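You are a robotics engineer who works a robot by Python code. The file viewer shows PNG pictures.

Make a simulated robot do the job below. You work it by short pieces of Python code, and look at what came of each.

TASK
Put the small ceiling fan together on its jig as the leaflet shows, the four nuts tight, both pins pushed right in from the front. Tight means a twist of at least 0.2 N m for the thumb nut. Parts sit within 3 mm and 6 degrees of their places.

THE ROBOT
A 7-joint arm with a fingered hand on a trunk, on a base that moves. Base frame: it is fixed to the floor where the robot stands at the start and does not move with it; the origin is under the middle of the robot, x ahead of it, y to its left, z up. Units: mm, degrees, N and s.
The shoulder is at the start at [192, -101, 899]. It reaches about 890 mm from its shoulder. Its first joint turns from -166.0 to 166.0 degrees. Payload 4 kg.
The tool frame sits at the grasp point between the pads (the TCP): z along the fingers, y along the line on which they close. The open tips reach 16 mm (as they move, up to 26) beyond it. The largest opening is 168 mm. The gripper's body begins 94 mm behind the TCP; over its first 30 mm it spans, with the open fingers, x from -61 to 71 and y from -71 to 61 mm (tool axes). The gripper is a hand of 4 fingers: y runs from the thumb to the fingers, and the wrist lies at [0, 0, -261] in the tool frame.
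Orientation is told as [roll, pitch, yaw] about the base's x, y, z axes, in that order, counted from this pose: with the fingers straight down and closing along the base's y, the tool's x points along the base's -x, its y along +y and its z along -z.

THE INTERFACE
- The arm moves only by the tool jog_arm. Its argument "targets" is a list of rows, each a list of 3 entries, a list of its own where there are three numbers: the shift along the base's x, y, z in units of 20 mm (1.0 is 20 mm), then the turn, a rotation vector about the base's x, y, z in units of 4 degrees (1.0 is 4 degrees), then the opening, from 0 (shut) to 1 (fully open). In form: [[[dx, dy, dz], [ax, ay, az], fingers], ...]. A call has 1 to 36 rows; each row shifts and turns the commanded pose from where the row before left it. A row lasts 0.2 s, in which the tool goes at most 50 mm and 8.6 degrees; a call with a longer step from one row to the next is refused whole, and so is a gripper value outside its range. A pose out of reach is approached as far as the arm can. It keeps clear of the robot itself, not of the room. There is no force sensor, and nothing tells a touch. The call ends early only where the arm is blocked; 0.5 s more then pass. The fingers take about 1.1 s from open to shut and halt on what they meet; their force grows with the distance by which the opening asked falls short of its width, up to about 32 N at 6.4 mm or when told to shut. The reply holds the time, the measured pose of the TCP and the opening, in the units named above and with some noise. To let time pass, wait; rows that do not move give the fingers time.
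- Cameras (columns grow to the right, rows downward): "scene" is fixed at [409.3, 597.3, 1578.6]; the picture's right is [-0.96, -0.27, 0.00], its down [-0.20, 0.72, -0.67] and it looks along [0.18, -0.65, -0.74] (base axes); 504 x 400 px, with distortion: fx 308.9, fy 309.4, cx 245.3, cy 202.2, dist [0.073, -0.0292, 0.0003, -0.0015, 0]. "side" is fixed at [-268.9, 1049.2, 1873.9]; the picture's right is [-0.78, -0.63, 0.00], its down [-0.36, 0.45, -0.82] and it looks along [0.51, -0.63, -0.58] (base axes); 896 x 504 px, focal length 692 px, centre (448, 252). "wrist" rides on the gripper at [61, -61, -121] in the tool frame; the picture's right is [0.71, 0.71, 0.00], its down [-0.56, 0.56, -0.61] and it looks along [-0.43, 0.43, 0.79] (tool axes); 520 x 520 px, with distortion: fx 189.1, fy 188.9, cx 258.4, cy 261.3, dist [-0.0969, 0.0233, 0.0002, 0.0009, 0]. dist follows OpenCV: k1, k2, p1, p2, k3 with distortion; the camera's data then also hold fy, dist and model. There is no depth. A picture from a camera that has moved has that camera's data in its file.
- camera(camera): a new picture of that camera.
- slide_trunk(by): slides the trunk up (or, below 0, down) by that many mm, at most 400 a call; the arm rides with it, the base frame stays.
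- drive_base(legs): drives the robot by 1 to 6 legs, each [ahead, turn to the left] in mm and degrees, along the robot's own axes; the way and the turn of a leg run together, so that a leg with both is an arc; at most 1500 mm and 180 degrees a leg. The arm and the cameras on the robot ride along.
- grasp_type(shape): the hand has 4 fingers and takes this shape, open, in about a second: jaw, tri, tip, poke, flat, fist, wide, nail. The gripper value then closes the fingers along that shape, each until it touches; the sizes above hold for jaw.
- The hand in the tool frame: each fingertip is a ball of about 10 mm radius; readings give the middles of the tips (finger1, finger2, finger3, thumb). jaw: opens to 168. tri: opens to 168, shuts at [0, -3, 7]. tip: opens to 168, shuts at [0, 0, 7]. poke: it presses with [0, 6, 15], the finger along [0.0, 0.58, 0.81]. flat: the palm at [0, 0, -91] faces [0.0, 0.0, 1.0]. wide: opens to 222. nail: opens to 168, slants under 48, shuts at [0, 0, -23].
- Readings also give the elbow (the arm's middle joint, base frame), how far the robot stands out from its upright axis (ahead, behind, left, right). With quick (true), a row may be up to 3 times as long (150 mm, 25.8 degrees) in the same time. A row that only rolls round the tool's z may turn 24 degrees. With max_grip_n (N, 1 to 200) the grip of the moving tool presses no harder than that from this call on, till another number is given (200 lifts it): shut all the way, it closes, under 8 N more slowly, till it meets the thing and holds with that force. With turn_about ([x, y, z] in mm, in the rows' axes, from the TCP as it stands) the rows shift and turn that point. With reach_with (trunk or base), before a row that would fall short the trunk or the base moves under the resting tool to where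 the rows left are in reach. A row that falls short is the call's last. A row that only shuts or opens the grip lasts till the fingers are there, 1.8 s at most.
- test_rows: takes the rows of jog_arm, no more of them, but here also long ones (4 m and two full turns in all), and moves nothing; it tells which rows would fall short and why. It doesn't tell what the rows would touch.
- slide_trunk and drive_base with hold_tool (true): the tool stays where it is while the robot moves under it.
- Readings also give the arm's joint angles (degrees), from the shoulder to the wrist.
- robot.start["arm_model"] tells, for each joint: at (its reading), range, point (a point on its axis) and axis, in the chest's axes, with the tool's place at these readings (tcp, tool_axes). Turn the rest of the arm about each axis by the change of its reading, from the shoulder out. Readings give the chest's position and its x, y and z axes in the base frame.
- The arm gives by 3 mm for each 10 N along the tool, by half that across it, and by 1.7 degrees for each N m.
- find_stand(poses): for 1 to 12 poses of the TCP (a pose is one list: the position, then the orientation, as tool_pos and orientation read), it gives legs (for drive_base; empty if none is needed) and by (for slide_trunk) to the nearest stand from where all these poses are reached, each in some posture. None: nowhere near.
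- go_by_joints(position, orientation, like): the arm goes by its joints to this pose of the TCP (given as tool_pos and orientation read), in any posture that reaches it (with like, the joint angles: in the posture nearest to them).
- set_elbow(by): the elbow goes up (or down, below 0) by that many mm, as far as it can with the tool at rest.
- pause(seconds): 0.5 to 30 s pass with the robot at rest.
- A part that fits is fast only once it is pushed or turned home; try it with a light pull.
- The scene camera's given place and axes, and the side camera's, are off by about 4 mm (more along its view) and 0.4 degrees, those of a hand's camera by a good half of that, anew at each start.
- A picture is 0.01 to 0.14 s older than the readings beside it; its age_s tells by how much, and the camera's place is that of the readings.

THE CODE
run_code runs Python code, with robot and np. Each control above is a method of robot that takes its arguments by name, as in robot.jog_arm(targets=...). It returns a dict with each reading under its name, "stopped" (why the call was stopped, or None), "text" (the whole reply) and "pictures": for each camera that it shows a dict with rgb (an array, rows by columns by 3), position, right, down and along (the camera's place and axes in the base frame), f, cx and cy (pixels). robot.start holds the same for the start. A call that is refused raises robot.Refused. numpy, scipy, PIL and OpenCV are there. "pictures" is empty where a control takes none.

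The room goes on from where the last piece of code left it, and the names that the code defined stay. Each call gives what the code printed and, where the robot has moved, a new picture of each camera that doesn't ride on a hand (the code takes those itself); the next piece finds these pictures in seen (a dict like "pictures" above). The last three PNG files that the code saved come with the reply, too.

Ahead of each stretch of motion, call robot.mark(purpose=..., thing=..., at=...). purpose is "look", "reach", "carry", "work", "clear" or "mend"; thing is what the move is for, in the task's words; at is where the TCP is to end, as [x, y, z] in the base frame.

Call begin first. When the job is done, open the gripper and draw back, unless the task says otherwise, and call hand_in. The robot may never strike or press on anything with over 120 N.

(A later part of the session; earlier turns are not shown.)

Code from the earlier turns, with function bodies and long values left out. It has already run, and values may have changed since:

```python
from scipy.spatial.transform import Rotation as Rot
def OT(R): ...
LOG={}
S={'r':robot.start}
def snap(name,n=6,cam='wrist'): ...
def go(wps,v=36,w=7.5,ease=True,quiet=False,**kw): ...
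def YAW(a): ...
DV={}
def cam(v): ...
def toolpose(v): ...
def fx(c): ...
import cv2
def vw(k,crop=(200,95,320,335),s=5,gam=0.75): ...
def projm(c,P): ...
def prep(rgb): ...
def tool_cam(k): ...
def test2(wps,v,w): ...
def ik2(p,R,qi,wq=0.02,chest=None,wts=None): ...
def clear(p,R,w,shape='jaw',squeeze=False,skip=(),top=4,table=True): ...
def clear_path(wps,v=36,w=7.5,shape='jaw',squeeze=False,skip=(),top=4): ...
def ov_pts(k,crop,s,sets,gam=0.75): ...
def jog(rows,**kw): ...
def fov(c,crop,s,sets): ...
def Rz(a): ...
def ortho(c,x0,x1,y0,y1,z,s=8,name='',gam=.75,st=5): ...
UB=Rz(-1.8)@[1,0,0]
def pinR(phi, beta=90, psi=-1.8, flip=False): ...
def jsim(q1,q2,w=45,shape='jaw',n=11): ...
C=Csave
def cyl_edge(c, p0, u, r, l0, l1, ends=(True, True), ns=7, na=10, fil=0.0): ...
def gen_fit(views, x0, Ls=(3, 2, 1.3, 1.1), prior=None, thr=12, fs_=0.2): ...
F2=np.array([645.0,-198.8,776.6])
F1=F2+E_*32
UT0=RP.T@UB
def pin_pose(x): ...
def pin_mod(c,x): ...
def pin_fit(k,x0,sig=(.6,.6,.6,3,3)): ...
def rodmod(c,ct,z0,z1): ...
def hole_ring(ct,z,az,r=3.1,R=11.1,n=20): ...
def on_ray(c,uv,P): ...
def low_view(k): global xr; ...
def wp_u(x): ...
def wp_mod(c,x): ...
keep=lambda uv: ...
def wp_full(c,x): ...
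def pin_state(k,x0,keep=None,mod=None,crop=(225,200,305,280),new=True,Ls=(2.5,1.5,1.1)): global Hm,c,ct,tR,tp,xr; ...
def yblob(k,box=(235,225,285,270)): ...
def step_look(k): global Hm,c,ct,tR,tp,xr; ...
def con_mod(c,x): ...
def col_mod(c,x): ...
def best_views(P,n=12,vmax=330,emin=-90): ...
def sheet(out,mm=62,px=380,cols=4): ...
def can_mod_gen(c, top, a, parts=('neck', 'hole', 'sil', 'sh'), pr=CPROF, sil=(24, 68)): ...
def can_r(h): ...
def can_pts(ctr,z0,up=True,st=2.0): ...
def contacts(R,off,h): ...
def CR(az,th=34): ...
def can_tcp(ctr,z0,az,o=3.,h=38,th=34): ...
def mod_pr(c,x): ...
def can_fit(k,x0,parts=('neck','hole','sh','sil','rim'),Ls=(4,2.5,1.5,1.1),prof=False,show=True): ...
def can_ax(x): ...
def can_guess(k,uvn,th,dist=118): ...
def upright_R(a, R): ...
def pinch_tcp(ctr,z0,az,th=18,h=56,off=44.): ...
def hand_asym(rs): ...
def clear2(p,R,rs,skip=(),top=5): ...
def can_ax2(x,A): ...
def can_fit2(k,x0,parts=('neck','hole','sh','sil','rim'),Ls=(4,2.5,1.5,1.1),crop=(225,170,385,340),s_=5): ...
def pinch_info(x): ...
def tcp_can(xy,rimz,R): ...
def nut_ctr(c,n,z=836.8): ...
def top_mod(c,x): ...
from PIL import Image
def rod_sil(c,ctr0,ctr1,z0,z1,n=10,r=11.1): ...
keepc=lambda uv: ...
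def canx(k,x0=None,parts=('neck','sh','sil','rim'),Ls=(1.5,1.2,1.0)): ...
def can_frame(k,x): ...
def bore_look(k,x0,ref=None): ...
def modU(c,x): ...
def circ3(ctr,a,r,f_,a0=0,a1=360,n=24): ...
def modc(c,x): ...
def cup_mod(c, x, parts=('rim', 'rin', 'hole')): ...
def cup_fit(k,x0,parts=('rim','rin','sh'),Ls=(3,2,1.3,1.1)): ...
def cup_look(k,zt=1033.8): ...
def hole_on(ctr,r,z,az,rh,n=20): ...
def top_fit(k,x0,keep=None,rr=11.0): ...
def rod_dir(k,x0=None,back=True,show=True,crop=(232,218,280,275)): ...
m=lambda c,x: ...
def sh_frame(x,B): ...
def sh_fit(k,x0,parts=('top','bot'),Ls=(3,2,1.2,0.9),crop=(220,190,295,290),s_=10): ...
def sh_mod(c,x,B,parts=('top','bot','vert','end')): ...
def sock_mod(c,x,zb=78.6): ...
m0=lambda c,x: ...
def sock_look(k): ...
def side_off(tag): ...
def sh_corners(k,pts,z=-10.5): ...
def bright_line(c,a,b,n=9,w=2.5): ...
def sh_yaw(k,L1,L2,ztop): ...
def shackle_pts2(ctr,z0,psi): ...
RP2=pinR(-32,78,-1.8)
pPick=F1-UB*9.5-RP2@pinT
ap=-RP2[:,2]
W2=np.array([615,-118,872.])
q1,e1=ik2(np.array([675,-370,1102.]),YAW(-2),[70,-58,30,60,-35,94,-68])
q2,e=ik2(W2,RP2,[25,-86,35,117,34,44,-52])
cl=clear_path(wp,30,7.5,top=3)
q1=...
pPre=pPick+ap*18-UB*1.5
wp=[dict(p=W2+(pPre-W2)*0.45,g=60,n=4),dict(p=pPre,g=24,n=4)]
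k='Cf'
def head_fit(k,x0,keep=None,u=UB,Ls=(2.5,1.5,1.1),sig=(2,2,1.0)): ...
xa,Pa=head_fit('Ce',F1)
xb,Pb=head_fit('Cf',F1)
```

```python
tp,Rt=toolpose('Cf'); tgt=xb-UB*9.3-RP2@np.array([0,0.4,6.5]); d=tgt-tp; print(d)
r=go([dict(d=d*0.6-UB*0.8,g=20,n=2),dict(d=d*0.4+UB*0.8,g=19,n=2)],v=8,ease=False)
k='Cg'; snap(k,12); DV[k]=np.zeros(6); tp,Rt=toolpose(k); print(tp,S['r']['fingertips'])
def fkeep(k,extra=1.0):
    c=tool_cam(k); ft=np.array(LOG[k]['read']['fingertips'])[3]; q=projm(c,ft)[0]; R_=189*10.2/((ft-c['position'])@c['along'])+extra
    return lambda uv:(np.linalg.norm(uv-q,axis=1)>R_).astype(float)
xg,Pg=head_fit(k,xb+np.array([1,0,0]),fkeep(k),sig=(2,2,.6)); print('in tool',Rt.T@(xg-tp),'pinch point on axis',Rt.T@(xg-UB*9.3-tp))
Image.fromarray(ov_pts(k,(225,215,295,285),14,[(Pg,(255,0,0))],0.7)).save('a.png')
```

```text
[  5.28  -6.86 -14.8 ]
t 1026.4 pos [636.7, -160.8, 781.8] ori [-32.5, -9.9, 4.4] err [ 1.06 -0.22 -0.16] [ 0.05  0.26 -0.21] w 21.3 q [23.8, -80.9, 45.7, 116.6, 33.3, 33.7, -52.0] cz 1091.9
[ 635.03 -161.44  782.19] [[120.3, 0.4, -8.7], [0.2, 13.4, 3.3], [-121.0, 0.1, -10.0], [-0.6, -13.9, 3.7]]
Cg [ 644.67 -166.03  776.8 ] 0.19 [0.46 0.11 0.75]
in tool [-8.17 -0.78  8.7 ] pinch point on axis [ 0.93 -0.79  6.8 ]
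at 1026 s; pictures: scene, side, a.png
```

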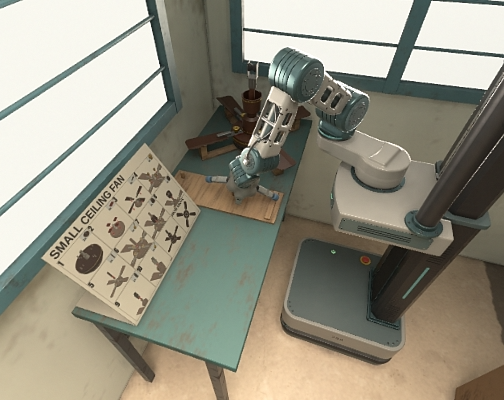

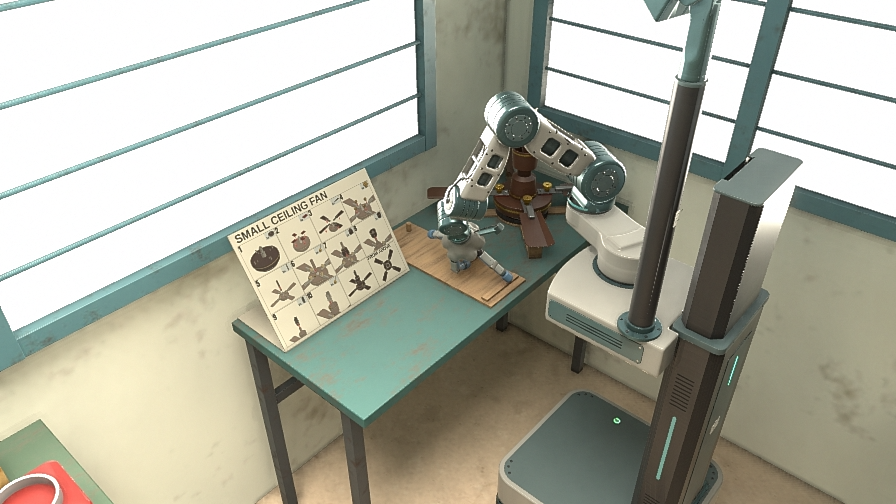

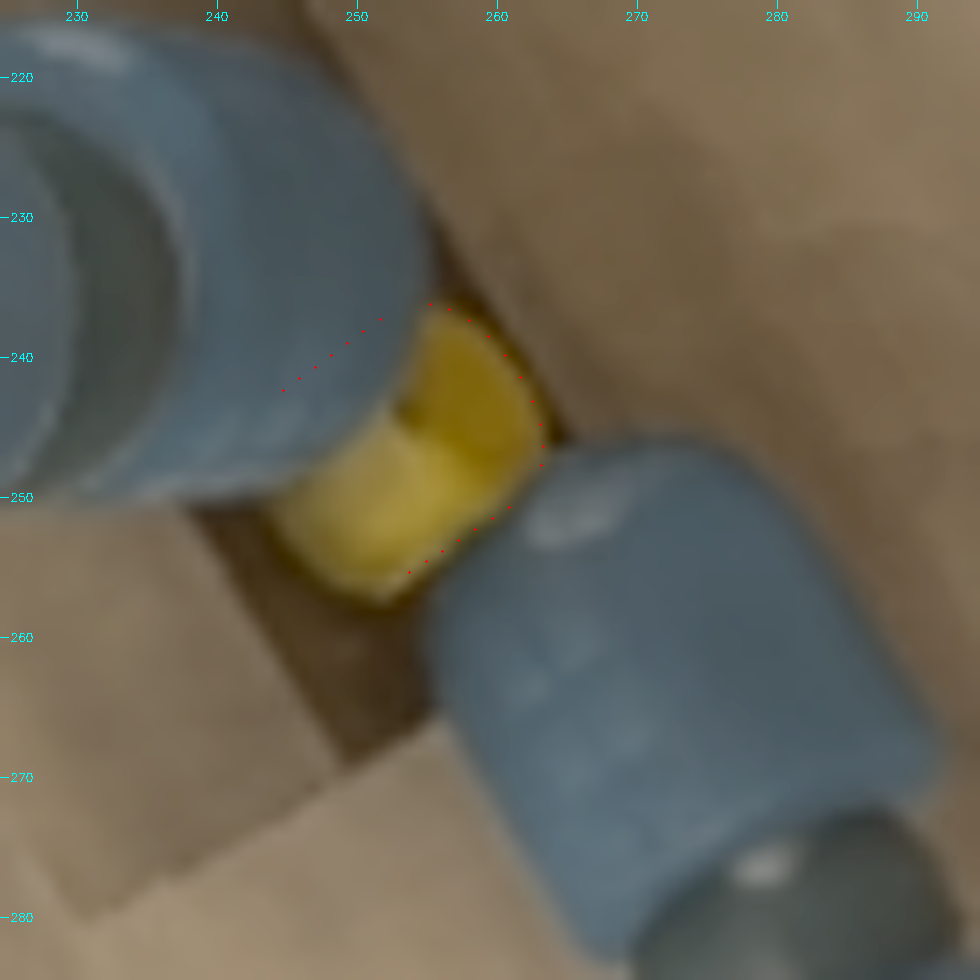

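```python
for kk in LOG:
    rd=LOG[kk].get('read',{})
    if kk[0] in 'AB' and rd.get('shape')=='tip' and LOG[kk]['f']<200: print(kk,np.round(rd['tool_pos'],1).tolist(),rd['grip_width'],rd['fingertips'])
print(robot.camera(camera='wrist')['fingertips'])
```

```text
Ac [616.4, -199.8, 784.7] 29.1 [[124.3, -0.5, -12.8], [0.1, 24.0, 7.3], [-124.7, -0.5, -12.4], [-0.1, -22.1, 7.4]]
Ad [635.9, -201.3, 782.7] 17.2 [[124.3, -0.5, -12.8], [-0.3, 17.7, 6.9], [-124.7, -0.5, -12.4], [-0.5, -17.5, 6.8]]
Ae [635.9, -200.9, 782.6] 11.3 [[112.2, -0.1, -3.9], [-0.6, 13.8, 6.7], [-113.0, 0.4, -3.4], [0.5, -12.1, 6.3]]
Af [593.3, -200.5, 781.2] 11.3 [[97.8, -0.4, 5.0], [-0.6, 13.8, 6.7], [-96.3, -0.3, 4.5], [0.5, -12.1, 6.3]]
Ag [627.3, -475.7, 864.2] 10.9 [[97.8, -0.4, 5.0], [0.1, 13.4, 6.1], [-96.3, -0.3, 4.5], [0.7, -13.2, 5.5]]
Ah [629.9, -483.8, 864.4] 11.4 [[97.8, -0.4, 5.0], [-0.4, 12.6, 5.4], [-96.3, -0.3, 4.5], [0.7, -13.2, 5.5]]
Ai [640.2, -485.5, 864.0] 11.4 [[97.8, -0.4, 5.0], [-0.4, 12.6, 5.4], [-96.3, -0.3, 4.5], [0.7, -13.2, 5.5]]
Aj [664.3, -488.4, 864.8] 7.7 [[117.8, -0.1, -7.5], [0.1, 7.9, 3.6], [-117.1, 0.4, -6.6], [0.2, -9.0, 4.8]]
Ak [664.2, -488.4, 864.8] 23.2 [[124.3, -0.3, -13.0], [0.4, 21.1, 6.8], [-124.1, 0.1, -13.3], [-0.1, -21.4, 7.3]]
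Al [646.5, -493.7, 858.6] 19.3 [[124.3, -0.3, -13.0], [0.1, 18.2, 6.4], [-124.1, 0.1, -13.3], [0.2, -18.9, 6.8]]
Am [647.0, -487.5, 861.1] 10.9 [[108.5, 0.3, -0.1], [-0.5, 13.7, 6.5], [-108.1, -0.4, -0.4], [-0.3, -12.5, 5.5]]
An [652.5, -487.7, 863.6] 10.9 [[109.9, 0.2, 0.8], [-0.5, 13.7, 6.5], [-109.5, 0.1, 0.1], [-0.3, -12.5, 5.5]]
Ao [656.2, -486.5, 864.4] 10.9 [[108.5, 0.2, -0.7], [-0.5, 13.7, 6.5], [-108.6, -0.6, -1.2], [-0.3, -12.5, 5.5]]
Ap [661.5, -487.0, 861.5] 10.9 [[108.5, 0.2, -0.7], [-0.5, 13.7, 6.5], [-108.6, -0.6, -1.2], [-0.3, -12.5, 5.5]]
Aq [669.0, -488.2, 863.4] 11.0 [[108.5, 0.2, -0.7], [-1.0, 12.5, 4.1], [-108.6, -0.6, -1.2], [-0.3, -12.9, 5.5]]
Ar [669.5, -487.7, 861.8] 11.5 [[108.5, 0.2, -0.7], [-1.0, 12.5, 4.1], [-108.6, -0.6, -1.2], [-0.3, -12.9, 5.5]]
As [666.8, -486.3, 863.6] 10.1 [[111.9, -0.4, -2.6], [0.0, 14.7, 6.2], [-115.0, -0.5, -5.5], [0.2, -13.7, 7.1]]
At [650.3, -484.9, 865.3] 8.2 [[114.1, 0.1, -4.5], [0.1, 5.5, 3.8], [-114.0, -0.2, -5.5], [0.1, -7.0, 3.7]]
Au [658.4, -486.0, 863.0] 8.3 [[96.8, -0.4, 4.4], [0.1, 5.5, 3.8], [-96.8, -0.2, 4.7], [0.1, -7.0, 3.7]]
Av [660.5, -487.4, 861.4] 6.0 [[106.7, 0.0, 1.2], [0.3, 6.5, 2.2], [-106.6, 0.0, 0.8], [0.1, -7.0, 3.7]]
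Aw [639.6, -476.2, 871.3] 24.0 [[122.8, -0.4, -11.6], [0.1, 21.5, 7.1], [-122.6, 0.2, -12.5], [0.2, -21.8, 6.7]]
Ax [669.8, -488.6, 863.8] 21.0 [[124.6, 0.0, -13.6], [-0.3, 18.8, 5.4], [-124.3, -0.4, -11.7], [-0.5, -19.9, 6.9]]
Ay [669.7, -488.4, 863.7] 10.9 [[117.7, 0.2, -7.6], [0.2, 14.8, 7.0], [-117.0, 0.8, -6.9], [0.0, -12.9, 6.4]]
Az [666.1, -486.4, 862.9] 10.1 [[112.6, 0.2, -2.8], [0.2, 14.8, 7.0], [-110.9, -0.7, -2.8], [0.0, -12.9, 6.4]]
B0 [669.9, -486.8, 863.3] 8.4 [[98.9, 0.0, 4.0], [-0.3, 12.4, 6.6], [-97.7, 0.2, 5.4], [0.6, -12.3, 7.8]]
B1 [639.8, -474.3, 869.9] 27.4 [[124.0, 0.1, -13.1], [0.1, 23.3, 5.6], [-123.2, 0.3, -13.1], [0.1, -23.0, 6.4]]
Traceback (most recent call last):
  File "code520", line 4, in <module>
    print(robot.camera(camera='wrist')['fingertips'])
          ~~~~~~~~~~~~~~~~~~~~~~~~~~~~^^^^^^^^^^^^^^
KeyError: 'fingertips'
at 1026 s; pictures: none, as the robot has not moved
```

```python
robot.mark(purpose='mend',thing='pin',at=(C['p']-UB*1.3).tolist())
r=go([dict(d=-UB*1.4+RP2@np.array([0,-0.9,0]),g=23,n=2)],ease=False)
k='Ch'; snap(k,10); DV[k]=np.zeros(6); tp,Rt=toolpose(k); print(tp,S['r']['fingertips'])
xg,Pg=head_fit(k,xg,fkeep(k),sig=(2,2,.6)); print('in tool',Rt.T@(xg-tp),'pinch point on axis',Rt.T@(xg-UB*9.3-tp))
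Image.fromarray(ov_pts(k,(225,215,295,285),14,[(Pg,(255,0,0))],0.7)).save('a.png')
```

```text
t 1027.3 pos [634.4, -161.1, 783.4] ori [-32.5, -9.9, 4.4] err [0.19 0.2  0.96] [ 0.05  0.26 -0.21] w 22.8 q [24.0, -81.3, 45.5, 117.1, 33.2, 33.6, -51.5] cz 1091.9
[ 633.51 -160.56  781.43] [[120.3, 0.4, -8.7], [-0.3, 14.2, 3.8], [-120.7, 0.5, -10.0], [0.5, -15.3, 4.3]]
Ch [ 644.43 -164.12  776.92] 0.17 [0.42 0.08 0.65]
in tool [-9.65 -0.36  7.68] pinch point on axis [-0.55 -0.36  5.77]
at 1027 s; pictures: scene, side, a.png
```

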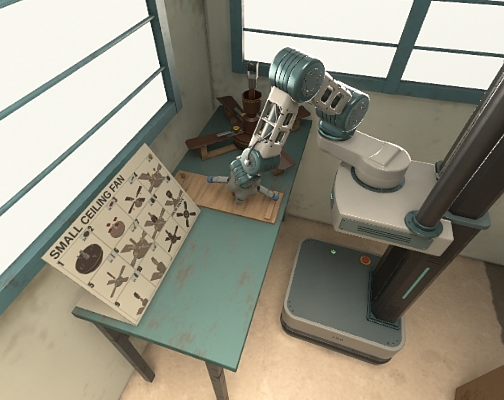

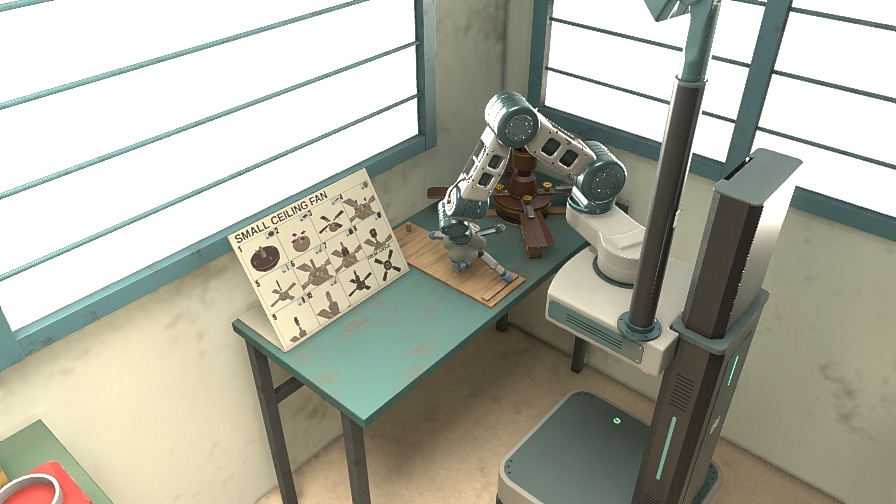

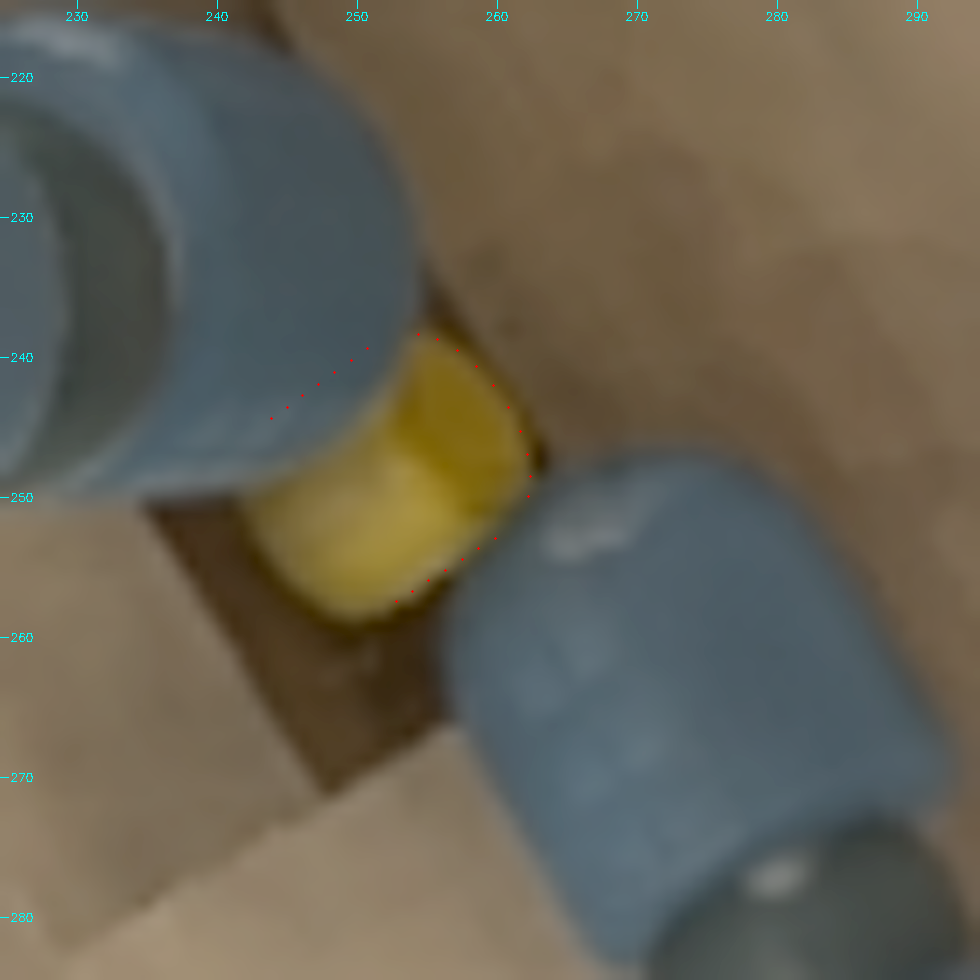

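```python
r=jog([[[0,0,0],[0,0,0],32/168.]]); C['g']=32/168.
k='Ci'; snap(k,10); DV[k]=np.zeros(6); tp,Rt=toolpose(k); print(tp,S['r']['fingertips'])
def head_fit(k,x0,keep=None,u=UB,Ls=(2.5,1.5,1.1),sig=(2,2,1.0),ends=(True,True)):
    c=cam(k); m=lambda c,x: cyl_edge(c,np.array(x[:3]),u,6.5,-12,0,ends=ends,fil=1)
    x,s,sd=gen_fit([(c,prep(c['rgb']),m,keep)],x0,Ls=Ls,prior=(np.array(x0,float),np.array(sig))); print(k,x,s,sd); return x,m(c,x)[0]
xg,Pg=head_fit(k,xg,fkeep(k),sig=(2,2,.6),ends=(True,False)); print('in tool',Rt.T@(xg-tp),'pinch point on axis',Rt.T@(xg-UB*9.3-tp))
Image.fromarray(ov_pts(k,(225,215,295,285),14,[(Pg,(255,0,0))],0.7)).save('a.png')
print('first pin before closing:'); c=cam('Ad'); t2,R2=toolpose('Ad'); x2,P2=head_fit('Ad',F2,fkeep('Ad'),sig=(2,2,.6),ends=(True,False)); print(F2,R2.T@(x2-t2),R2.T@(x2-UB*9.3-t2))
Image.fromarray(ov_pts('Ad',(225,215,295,285),14,[(P2,(255,0,0))],0.7)).save('b.png')
```

```text
t 1028.4 pos [634.3, -161.4, 783.4] ori [-32.5, -9.9, 4.4] err [ 0.09 -0.1   0.96] [0.05, 0.26, -0.21] w 32.1 q [24.0, -81.3, 45.5, 117.1, 33.2, 33.6, -51.5]
[ 633.43 -160.93  781.48] [[123.7, -0.4, -11.3], [-0.4, 24.3, 6.1], [-124.1, 0.5, -11.3], [-0.1, -24.2, 5.9]]
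Ci [ 644.42 -163.94  776.8 ] 0.1 [0.3  0.06 0.46]
in tool [-9.74  0.2   7.54] pinch point on axis [-0.64  0.2   5.63]
first pin before closing:
Ad [ 643.06 -200.78  776.8 ] 0.13 [0.5  0.79 0.45]
[ 645.  -198.8  776.6] [-8.32  0.52  7.62] [0.9  0.54 6.45]
at 1028 s; pictures: scene, side, a.png, b.png
```

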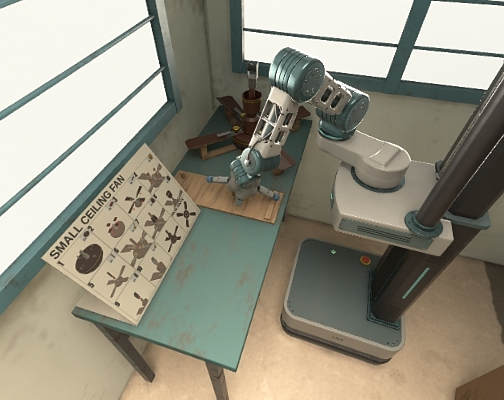

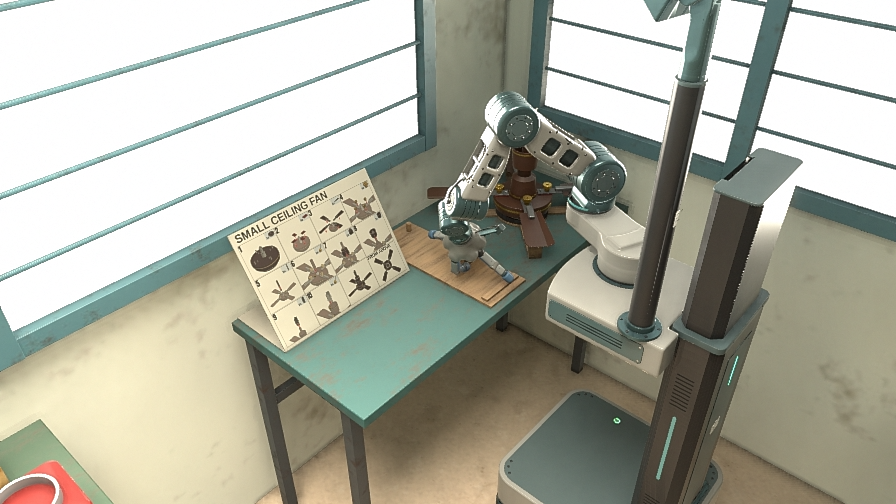

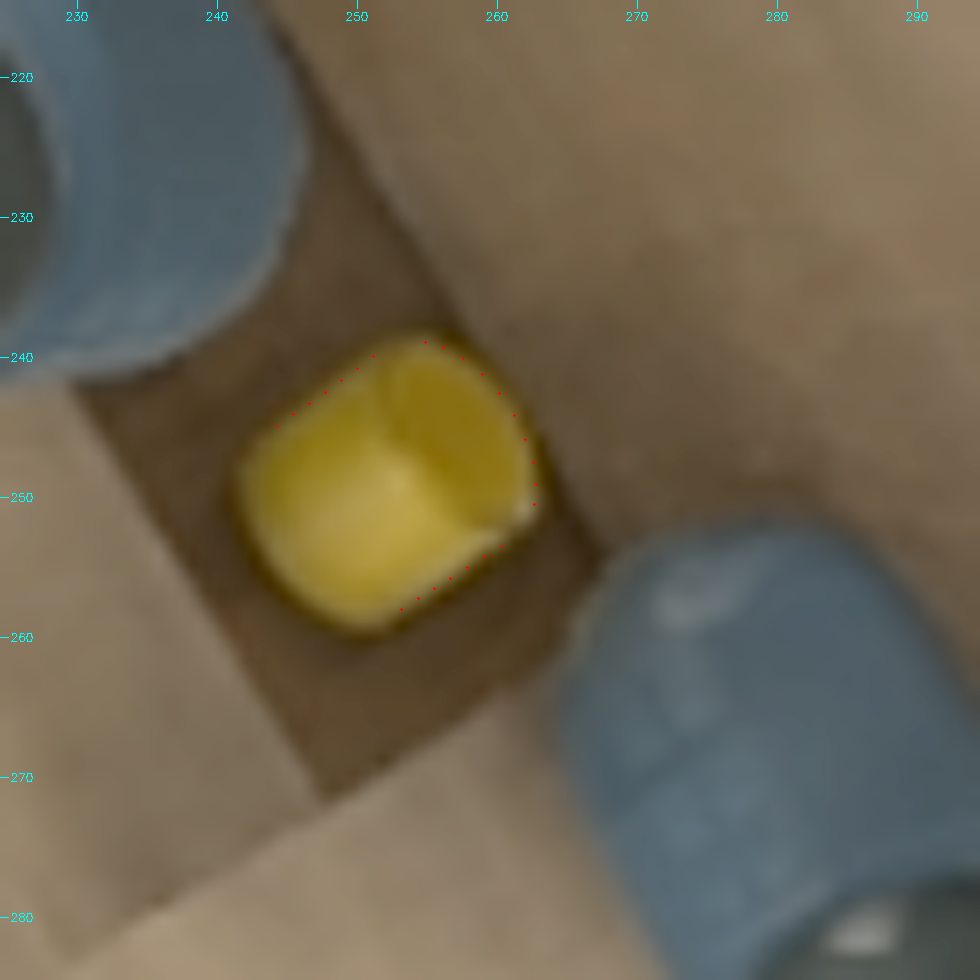

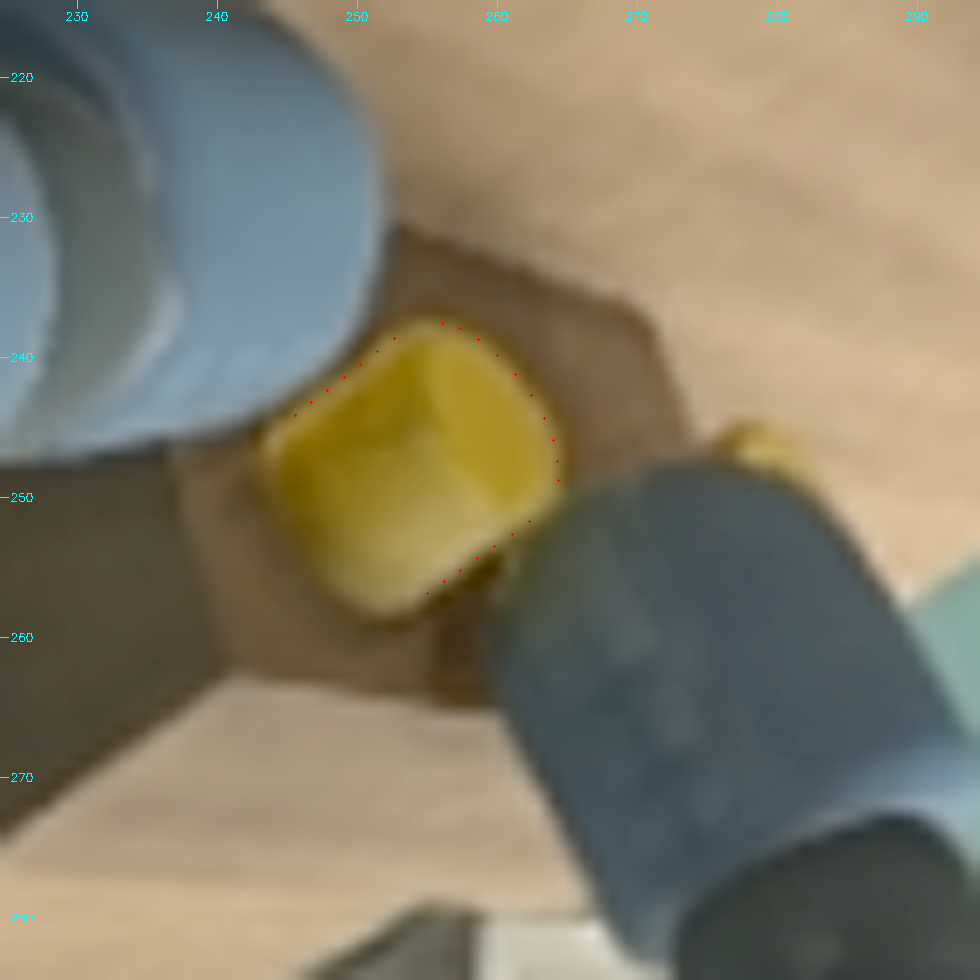

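```python
robot.mark(purpose='reach',thing='pin',at=(C['p']+UB*0.7).tolist())
r=go([dict(d=UB*0.7+RP2@np.array([0,0.3,0]),g=18,n=2)],ease=False); print(S['r']['fingertips'])
r=jog([[[0,0,0],[0,0,0],5/168.]],max_grip_n=9); C['g']=5/168.
k='Cj'; snap(k,10); DV[k]=np.zeros(6); tp,Rt=toolpose(k); print(tp,S['r']['fingertips'])
xg,Pg=head_fit(k,xg,fkeep(k),sig=(2,2,.6),ends=(True,False)); print('in tool',Rt.T@(xg-tp),'pinch point on axis',Rt.T@(xg-UB*9.3-tp))
Image.fromarray(np.hstack([ov_pts(k,(230,220,285,280),13,[(Pg,(255,0,0))],0.7),vw('Ae',(230,220,285,280),13,0.7)])).save('a.png')
```

```text
t 1030.1 pos [634.9, -161.5, 783.3] ori [-32.5, -9.9, 4.4] err [-0.02 -0.44  1.02] [ 0.05  0.26 -0.21] w 18.3 q [23.9, -81.2, 45.5, 117.1, 33.2, 33.5, -51.6] cz 1091.9
[[123.6, 0.6, -12.5], [-0.5, 17.8, 5.7], [-124.7, 0.7, -13.4], [-0.6, -19.2, 6.8]]
t 1031.2 pos [634.9, -161.6, 783.2] ori [-32.5, -9.9, 4.4] err [-0.02 -0.54  0.92] [0.05, 0.26, -0.21] w 12.0 q [24.0, -81.2, 45.5, 117.1, 33.2, 33.5, -51.6]
[ 634.02 -161.03  781.37] [[113.2, 0.1, -4.0], [-0.7, 13.3, 6.4], [-113.6, -0.2, -3.9], [-0.4, -14.0, 4.6]]
Cj [ 644.56 -163.39  777.03] 0.26 [0.67 0.1  1.06]
in tool [-9.41  0.56  6.83] pinch point on axis [-0.31  0.56  4.92]
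at 1031 s; pictures: scene, side, a.png
```

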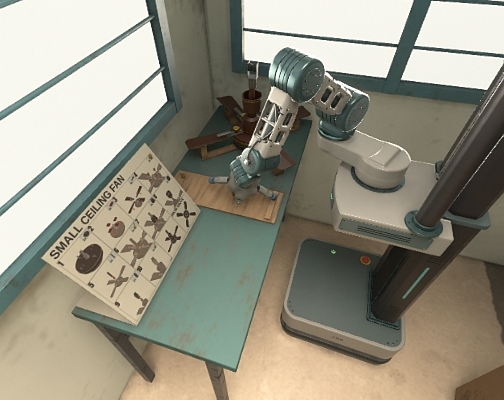

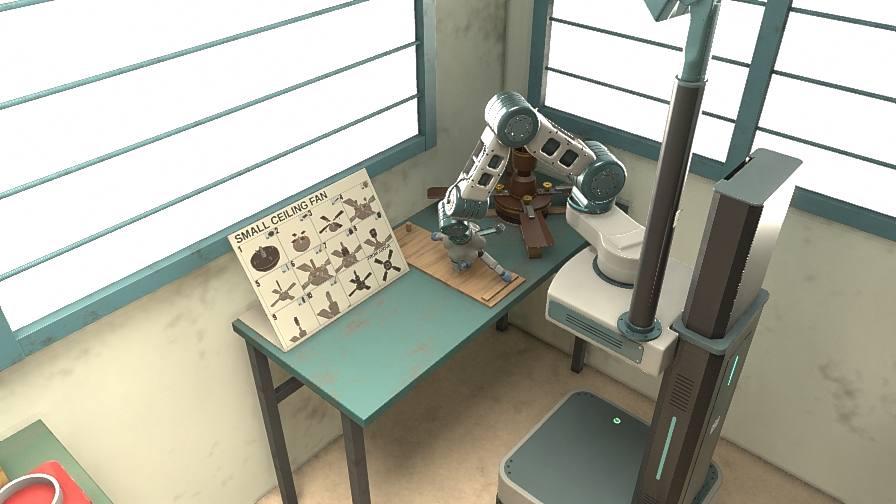

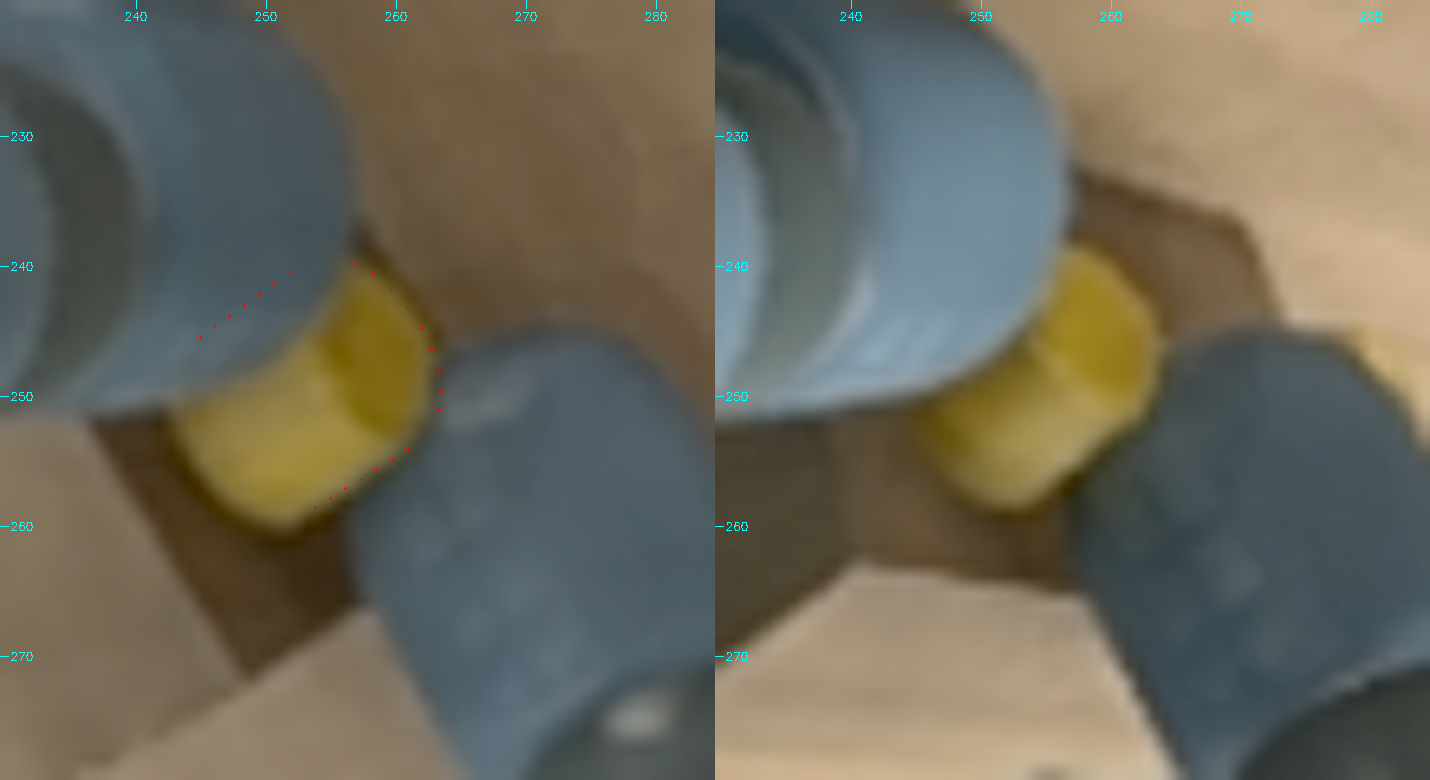

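```python
ims=[]
for k in ['Bz','C2','Ce','Cj']:
    ims.append(cv2.resize(ortho(cam(k),480,570,-230,-55,747.5,4),None,fx=1,fy=1))
Image.fromarray(np.hstack(ims) if ims[0].shape[0]>ims[0].shape[1] else np.vstack(ims)).save('a.png')
for k in ['Bz','C2','Ce','Cj']: print(k,cam(k)['position'])
for t in ([97.8,0,5],[113,0,-4]): print(C['p']+C['R']@np.array(t))
```

```text
Bz [ 519.28 -167.4   994.42]
C2 [ 528.85 -190.2  1026.43]
Ce [ 529.73 -109.21  991.45]
Cj [ 550.22 -151.91  901.55]
[ 539.92 -171.45  760.89]
[ 523.29 -167.94  765.67]
at 1031 s; pictures: a.png
```

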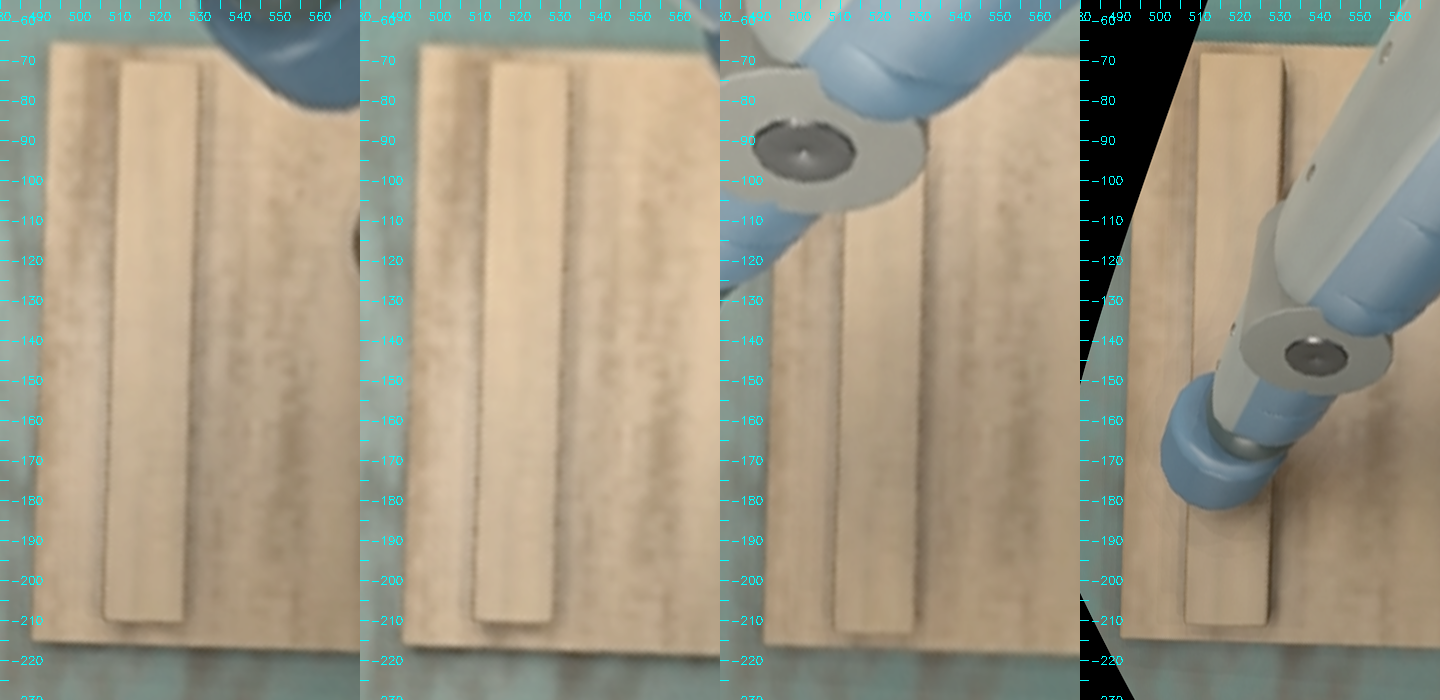

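```python
robot.mark(purpose='carry',thing='pin',at=[665,-485,1013])
r=go([dict(d=-UB*12,v=6),dict(d=-UB*31,v=9)],v=9,ease=False,max_grip_n=7)
k='Ck'; snap(k,14); DV[k]=np.zeros(6); tp,Rt=toolpose(k); print(tp,S['r']['fingertips'])
UT0_old=UT0.copy(); UT0=RP2.T@UB; print(UT0_old,UT0)
xp2=pin_fit(k,[-9.6,0.3,7.8,0,0],sig=(.8,.6,.6,3,3))
tc=tool_cam(k); Image.fromarray(fov(tc,(210,225,280,290),14,[(pin_mod(tc,xp2)[0],(255,0,0))])).save('a.png')
```

```text
t 1033.0 pos [592.1, -161.2, 782.5] ori [-32.5, -9.9, 4.5] err [ 0.16 -1.49  0.22] [ 0.05  0.26 -0.11] w 10.9 q [24.1, -87.4, 42.8, 123.9, 30.2, 33.1, -43.2] cz 1091.9
[ 591.26 -161.8   783.13] [[99.1, 0.2, 4.0], [-0.7, 13.3, 6.4], [-108.8, 0.2, -0.7], [-0.3, -12.7, 6.1]]
[-0.99  0.    0.12] [-0.98  0.    0.21]
Ck [-9.87  0.73  8.14  1.21 -0.32] 0.76 [ 1.41  1.48  2.87  6.2  11.68] tip [-45.03   1.5   15.82] px [223.61 269.49]
at 1033 s; pictures: scene, side, a.png
```

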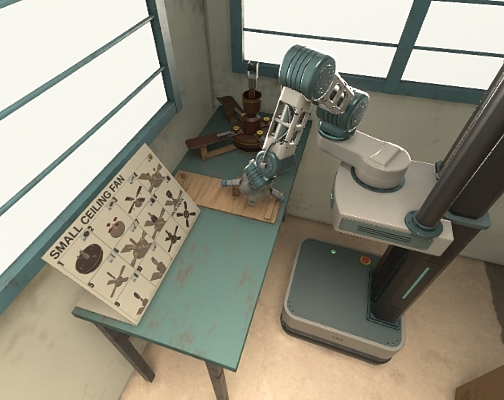

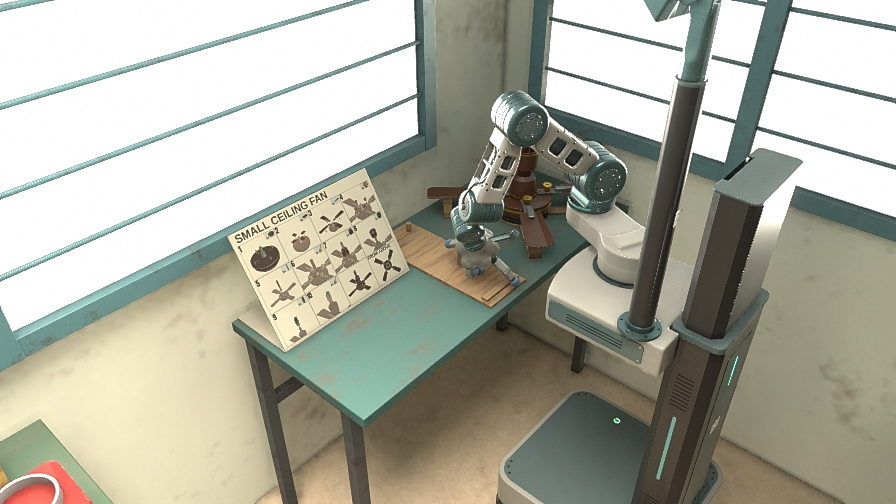

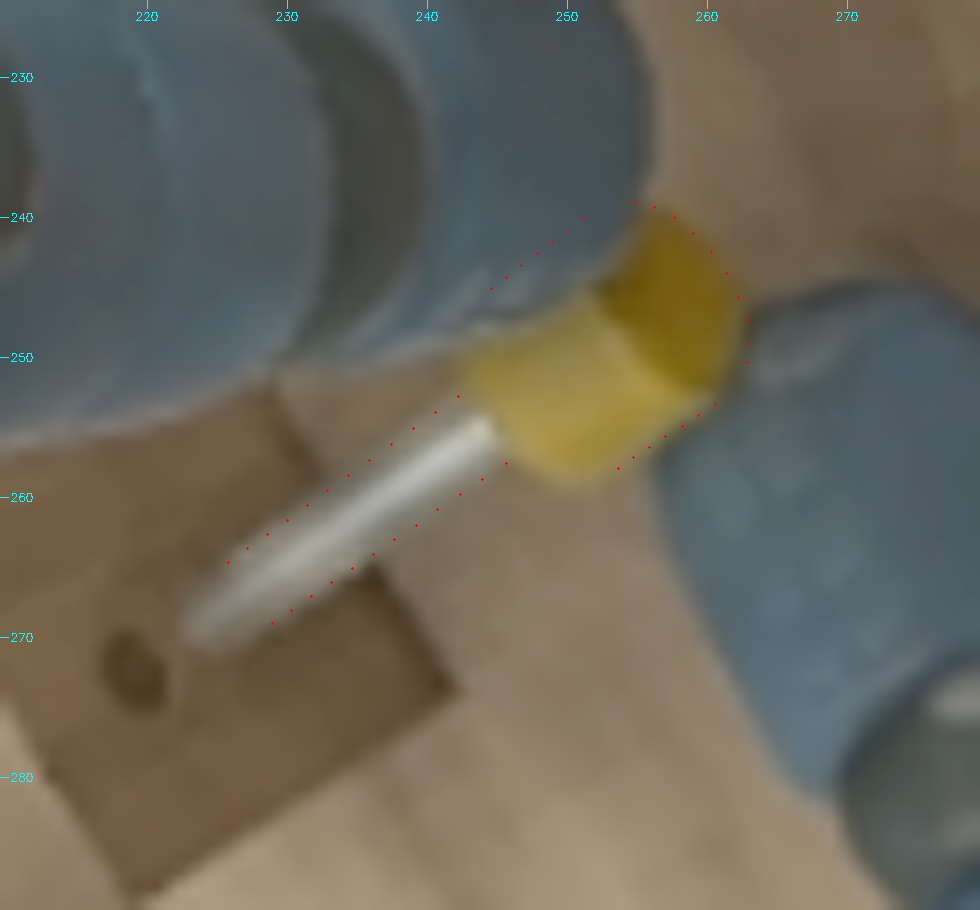

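```python
p2_,u2_=pin_pose(np.r_[xp2[:3],0.9,0.0]); tipT=p2_+36*u2_
def alignR(R,u,U):
    a=R@u; v=np.cross(a,U); return Rot.from_rotvec(v/np.linalg.norm(v)*np.arcsin(np.linalg.norm(v))).as_matrix()@R
U2=Rz(-2.2)@[1,0,0]; E2=np.cross([0,0,1.],U2)
RI2=alignR(pinR(-66,78,-2.2),u2_,U2); print(OT(RI2))
H2=np.array([689.4,-492.3,1011.0])-U2*15.5
def tcp_tip(t,R=RI2): return t-R@tipT
pA=tcp_tip(H2-U2*7+E2*22); pB=tcp_tip(H2-U2*3); pC=tcp_tip(H2+U2*33); print(pA,pB,pC)
Rm=Rot.from_rotvec(Rot.from_matrix(RI2@C['R'].T).as_rotvec()*0.15).as_matrix()@C['R']
wp=[dict(d=[0,0,45],v=16),dict(p=[600,-215,900],R=Rm),dict(p=pA+E2*70+[0,0,5],R=RI2),dict(p=pA,v=16)]
print(clear_path(wp,26,6,'tip',True,skip=('pin1',),top=5),clear_path(wp,26,6,'tip',False,skip=('pin1',),top=3)); test2(wp+[dict(p=pB),dict(p=pC)],26,6)
for p in (pA,pB,pC): print(clear(p,RI2,9,'tip',True,top=3),clear(p,RI2,9,'tip',False,top=2),ik2(p,RI2,[36,-64,25,133,74,21,-101]))
```

```text
[-66.62  -5.66   8.44]
[ 620.64 -462.47 1013.91] [ 623.79 -484.6  1013.91] [ 659.77 -485.98 1013.91]
(20, [(8.4, 'table', 'f1', 0), (12.6, 'block', 'f3', 0), (19.6, 'shackle', 'f3', 19), (29.8, 'rod', 'f3', 19), (38.0, 'canU', 'f2', 19)]) (20, [(17.1, 'table', 'f2', 0), (38.0, 'canU', 'f2', 19), (38.8, 'block', 'f3', 0)])
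23 rows
every row is in reach
fingertips at the last pose, as now bent (base frame): [[563.0, -504.0, 1003.0], [661.0, -485.0, 999.0], [767.0, -469.0, 1025.0], [660.0, -496.0, 1023.0]]
[(19.6, 'shackle', 'f3'), (29.8, 'rod', 'f3'), (36.9, 'canU', 'f2')] [(36.9, 'canU', 'f2'), (41.5, 'shackle', 'th')] (array([ 34.72, -71.13,  19.49, 142.06,  72.83,  27.67, -93.24]), np.float64(0.003826596168621677))
[(5.8, 'shackle', 'f3'), (16.9, 'rod', 'f3'), (30.5, 'canU', 'f2')] [(26.9, 'shackle', 'f3'), (30.5, 'canU', 'f2')] (array([ 37.14, -69.  ,  19.72, 141.23,  72.27,  23.74, -95.31]), np.float64(0.0031965767970223353))
[(2.3, 'shackle', 'th'), (8.1, 'rod', 'f2'), (14.4, 'canU', 'f2')] [(2.3, 'shackle', 'th'), (8.1, 'rod', 'f2')] (array([  36.12,  -63.73,   24.22,  132.17,   73.02,   21.32, -101.3 ]), np.float64(0.0003068941506977401))
at 1033 s; pictures: scene, side
```

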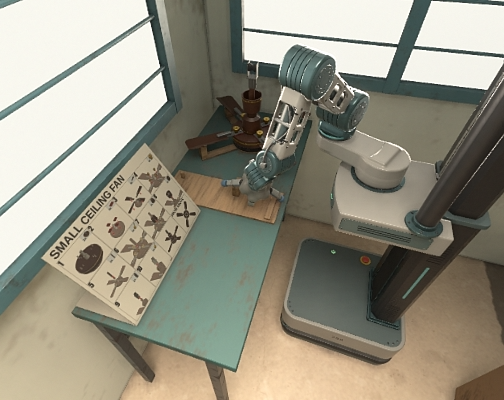

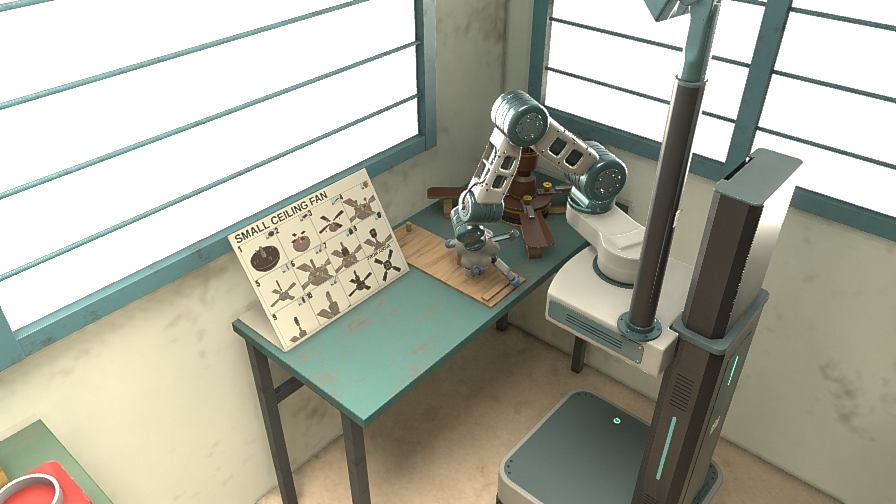

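```python
r=go(wp,v=26,w=5)
k='Cl'; snap(k,14); DV[k]=np.zeros(6); tp,Rt=toolpose(k); print(tp,S['r']['fingertips'])
x=pin_fit(k,xp2,sig=(.8,.6,.6,3,3))
tc=tool_cam(k); Image.fromarray(fov(tc,(170,200,290,320),8,[(pin_mod(tc,x)[0],(255,0,0))])).save('a.png')
Image.fromarray(vw(k,(60,130,400,400),3,0.7)).save('b.png'); print(projm(cam(k),H2))
```

```text
t 1037.3 pos [621.4, -462.5, 1015.2] ori [-66.6, -5.4, 8.5] err [ 0.76 -0.03  1.29] [-0.02  0.26  0.07] w 10.8 q [40.3, -77.9, 21.2, 138.4, 74.1, 29.3, -95.2] cz 1090.5
[ 620.12 -464.07 1014.49] [[98.4, -0.3, 4.9], [-0.7, 13.3, 6.4], [-108.8, 0.2, -0.7], [-0.3, -12.7, 6.1]]
Cl [-9.54  0.48  8.05  0.01  2.59] 0.23 [0.37 0.39 0.77 2.09 4.08] tip [-45.06   0.49  13.94] px [222.47 270.22]
[[218.15 254.47]]
at 1037 s; pictures: scene, side, a.png, b.png
```

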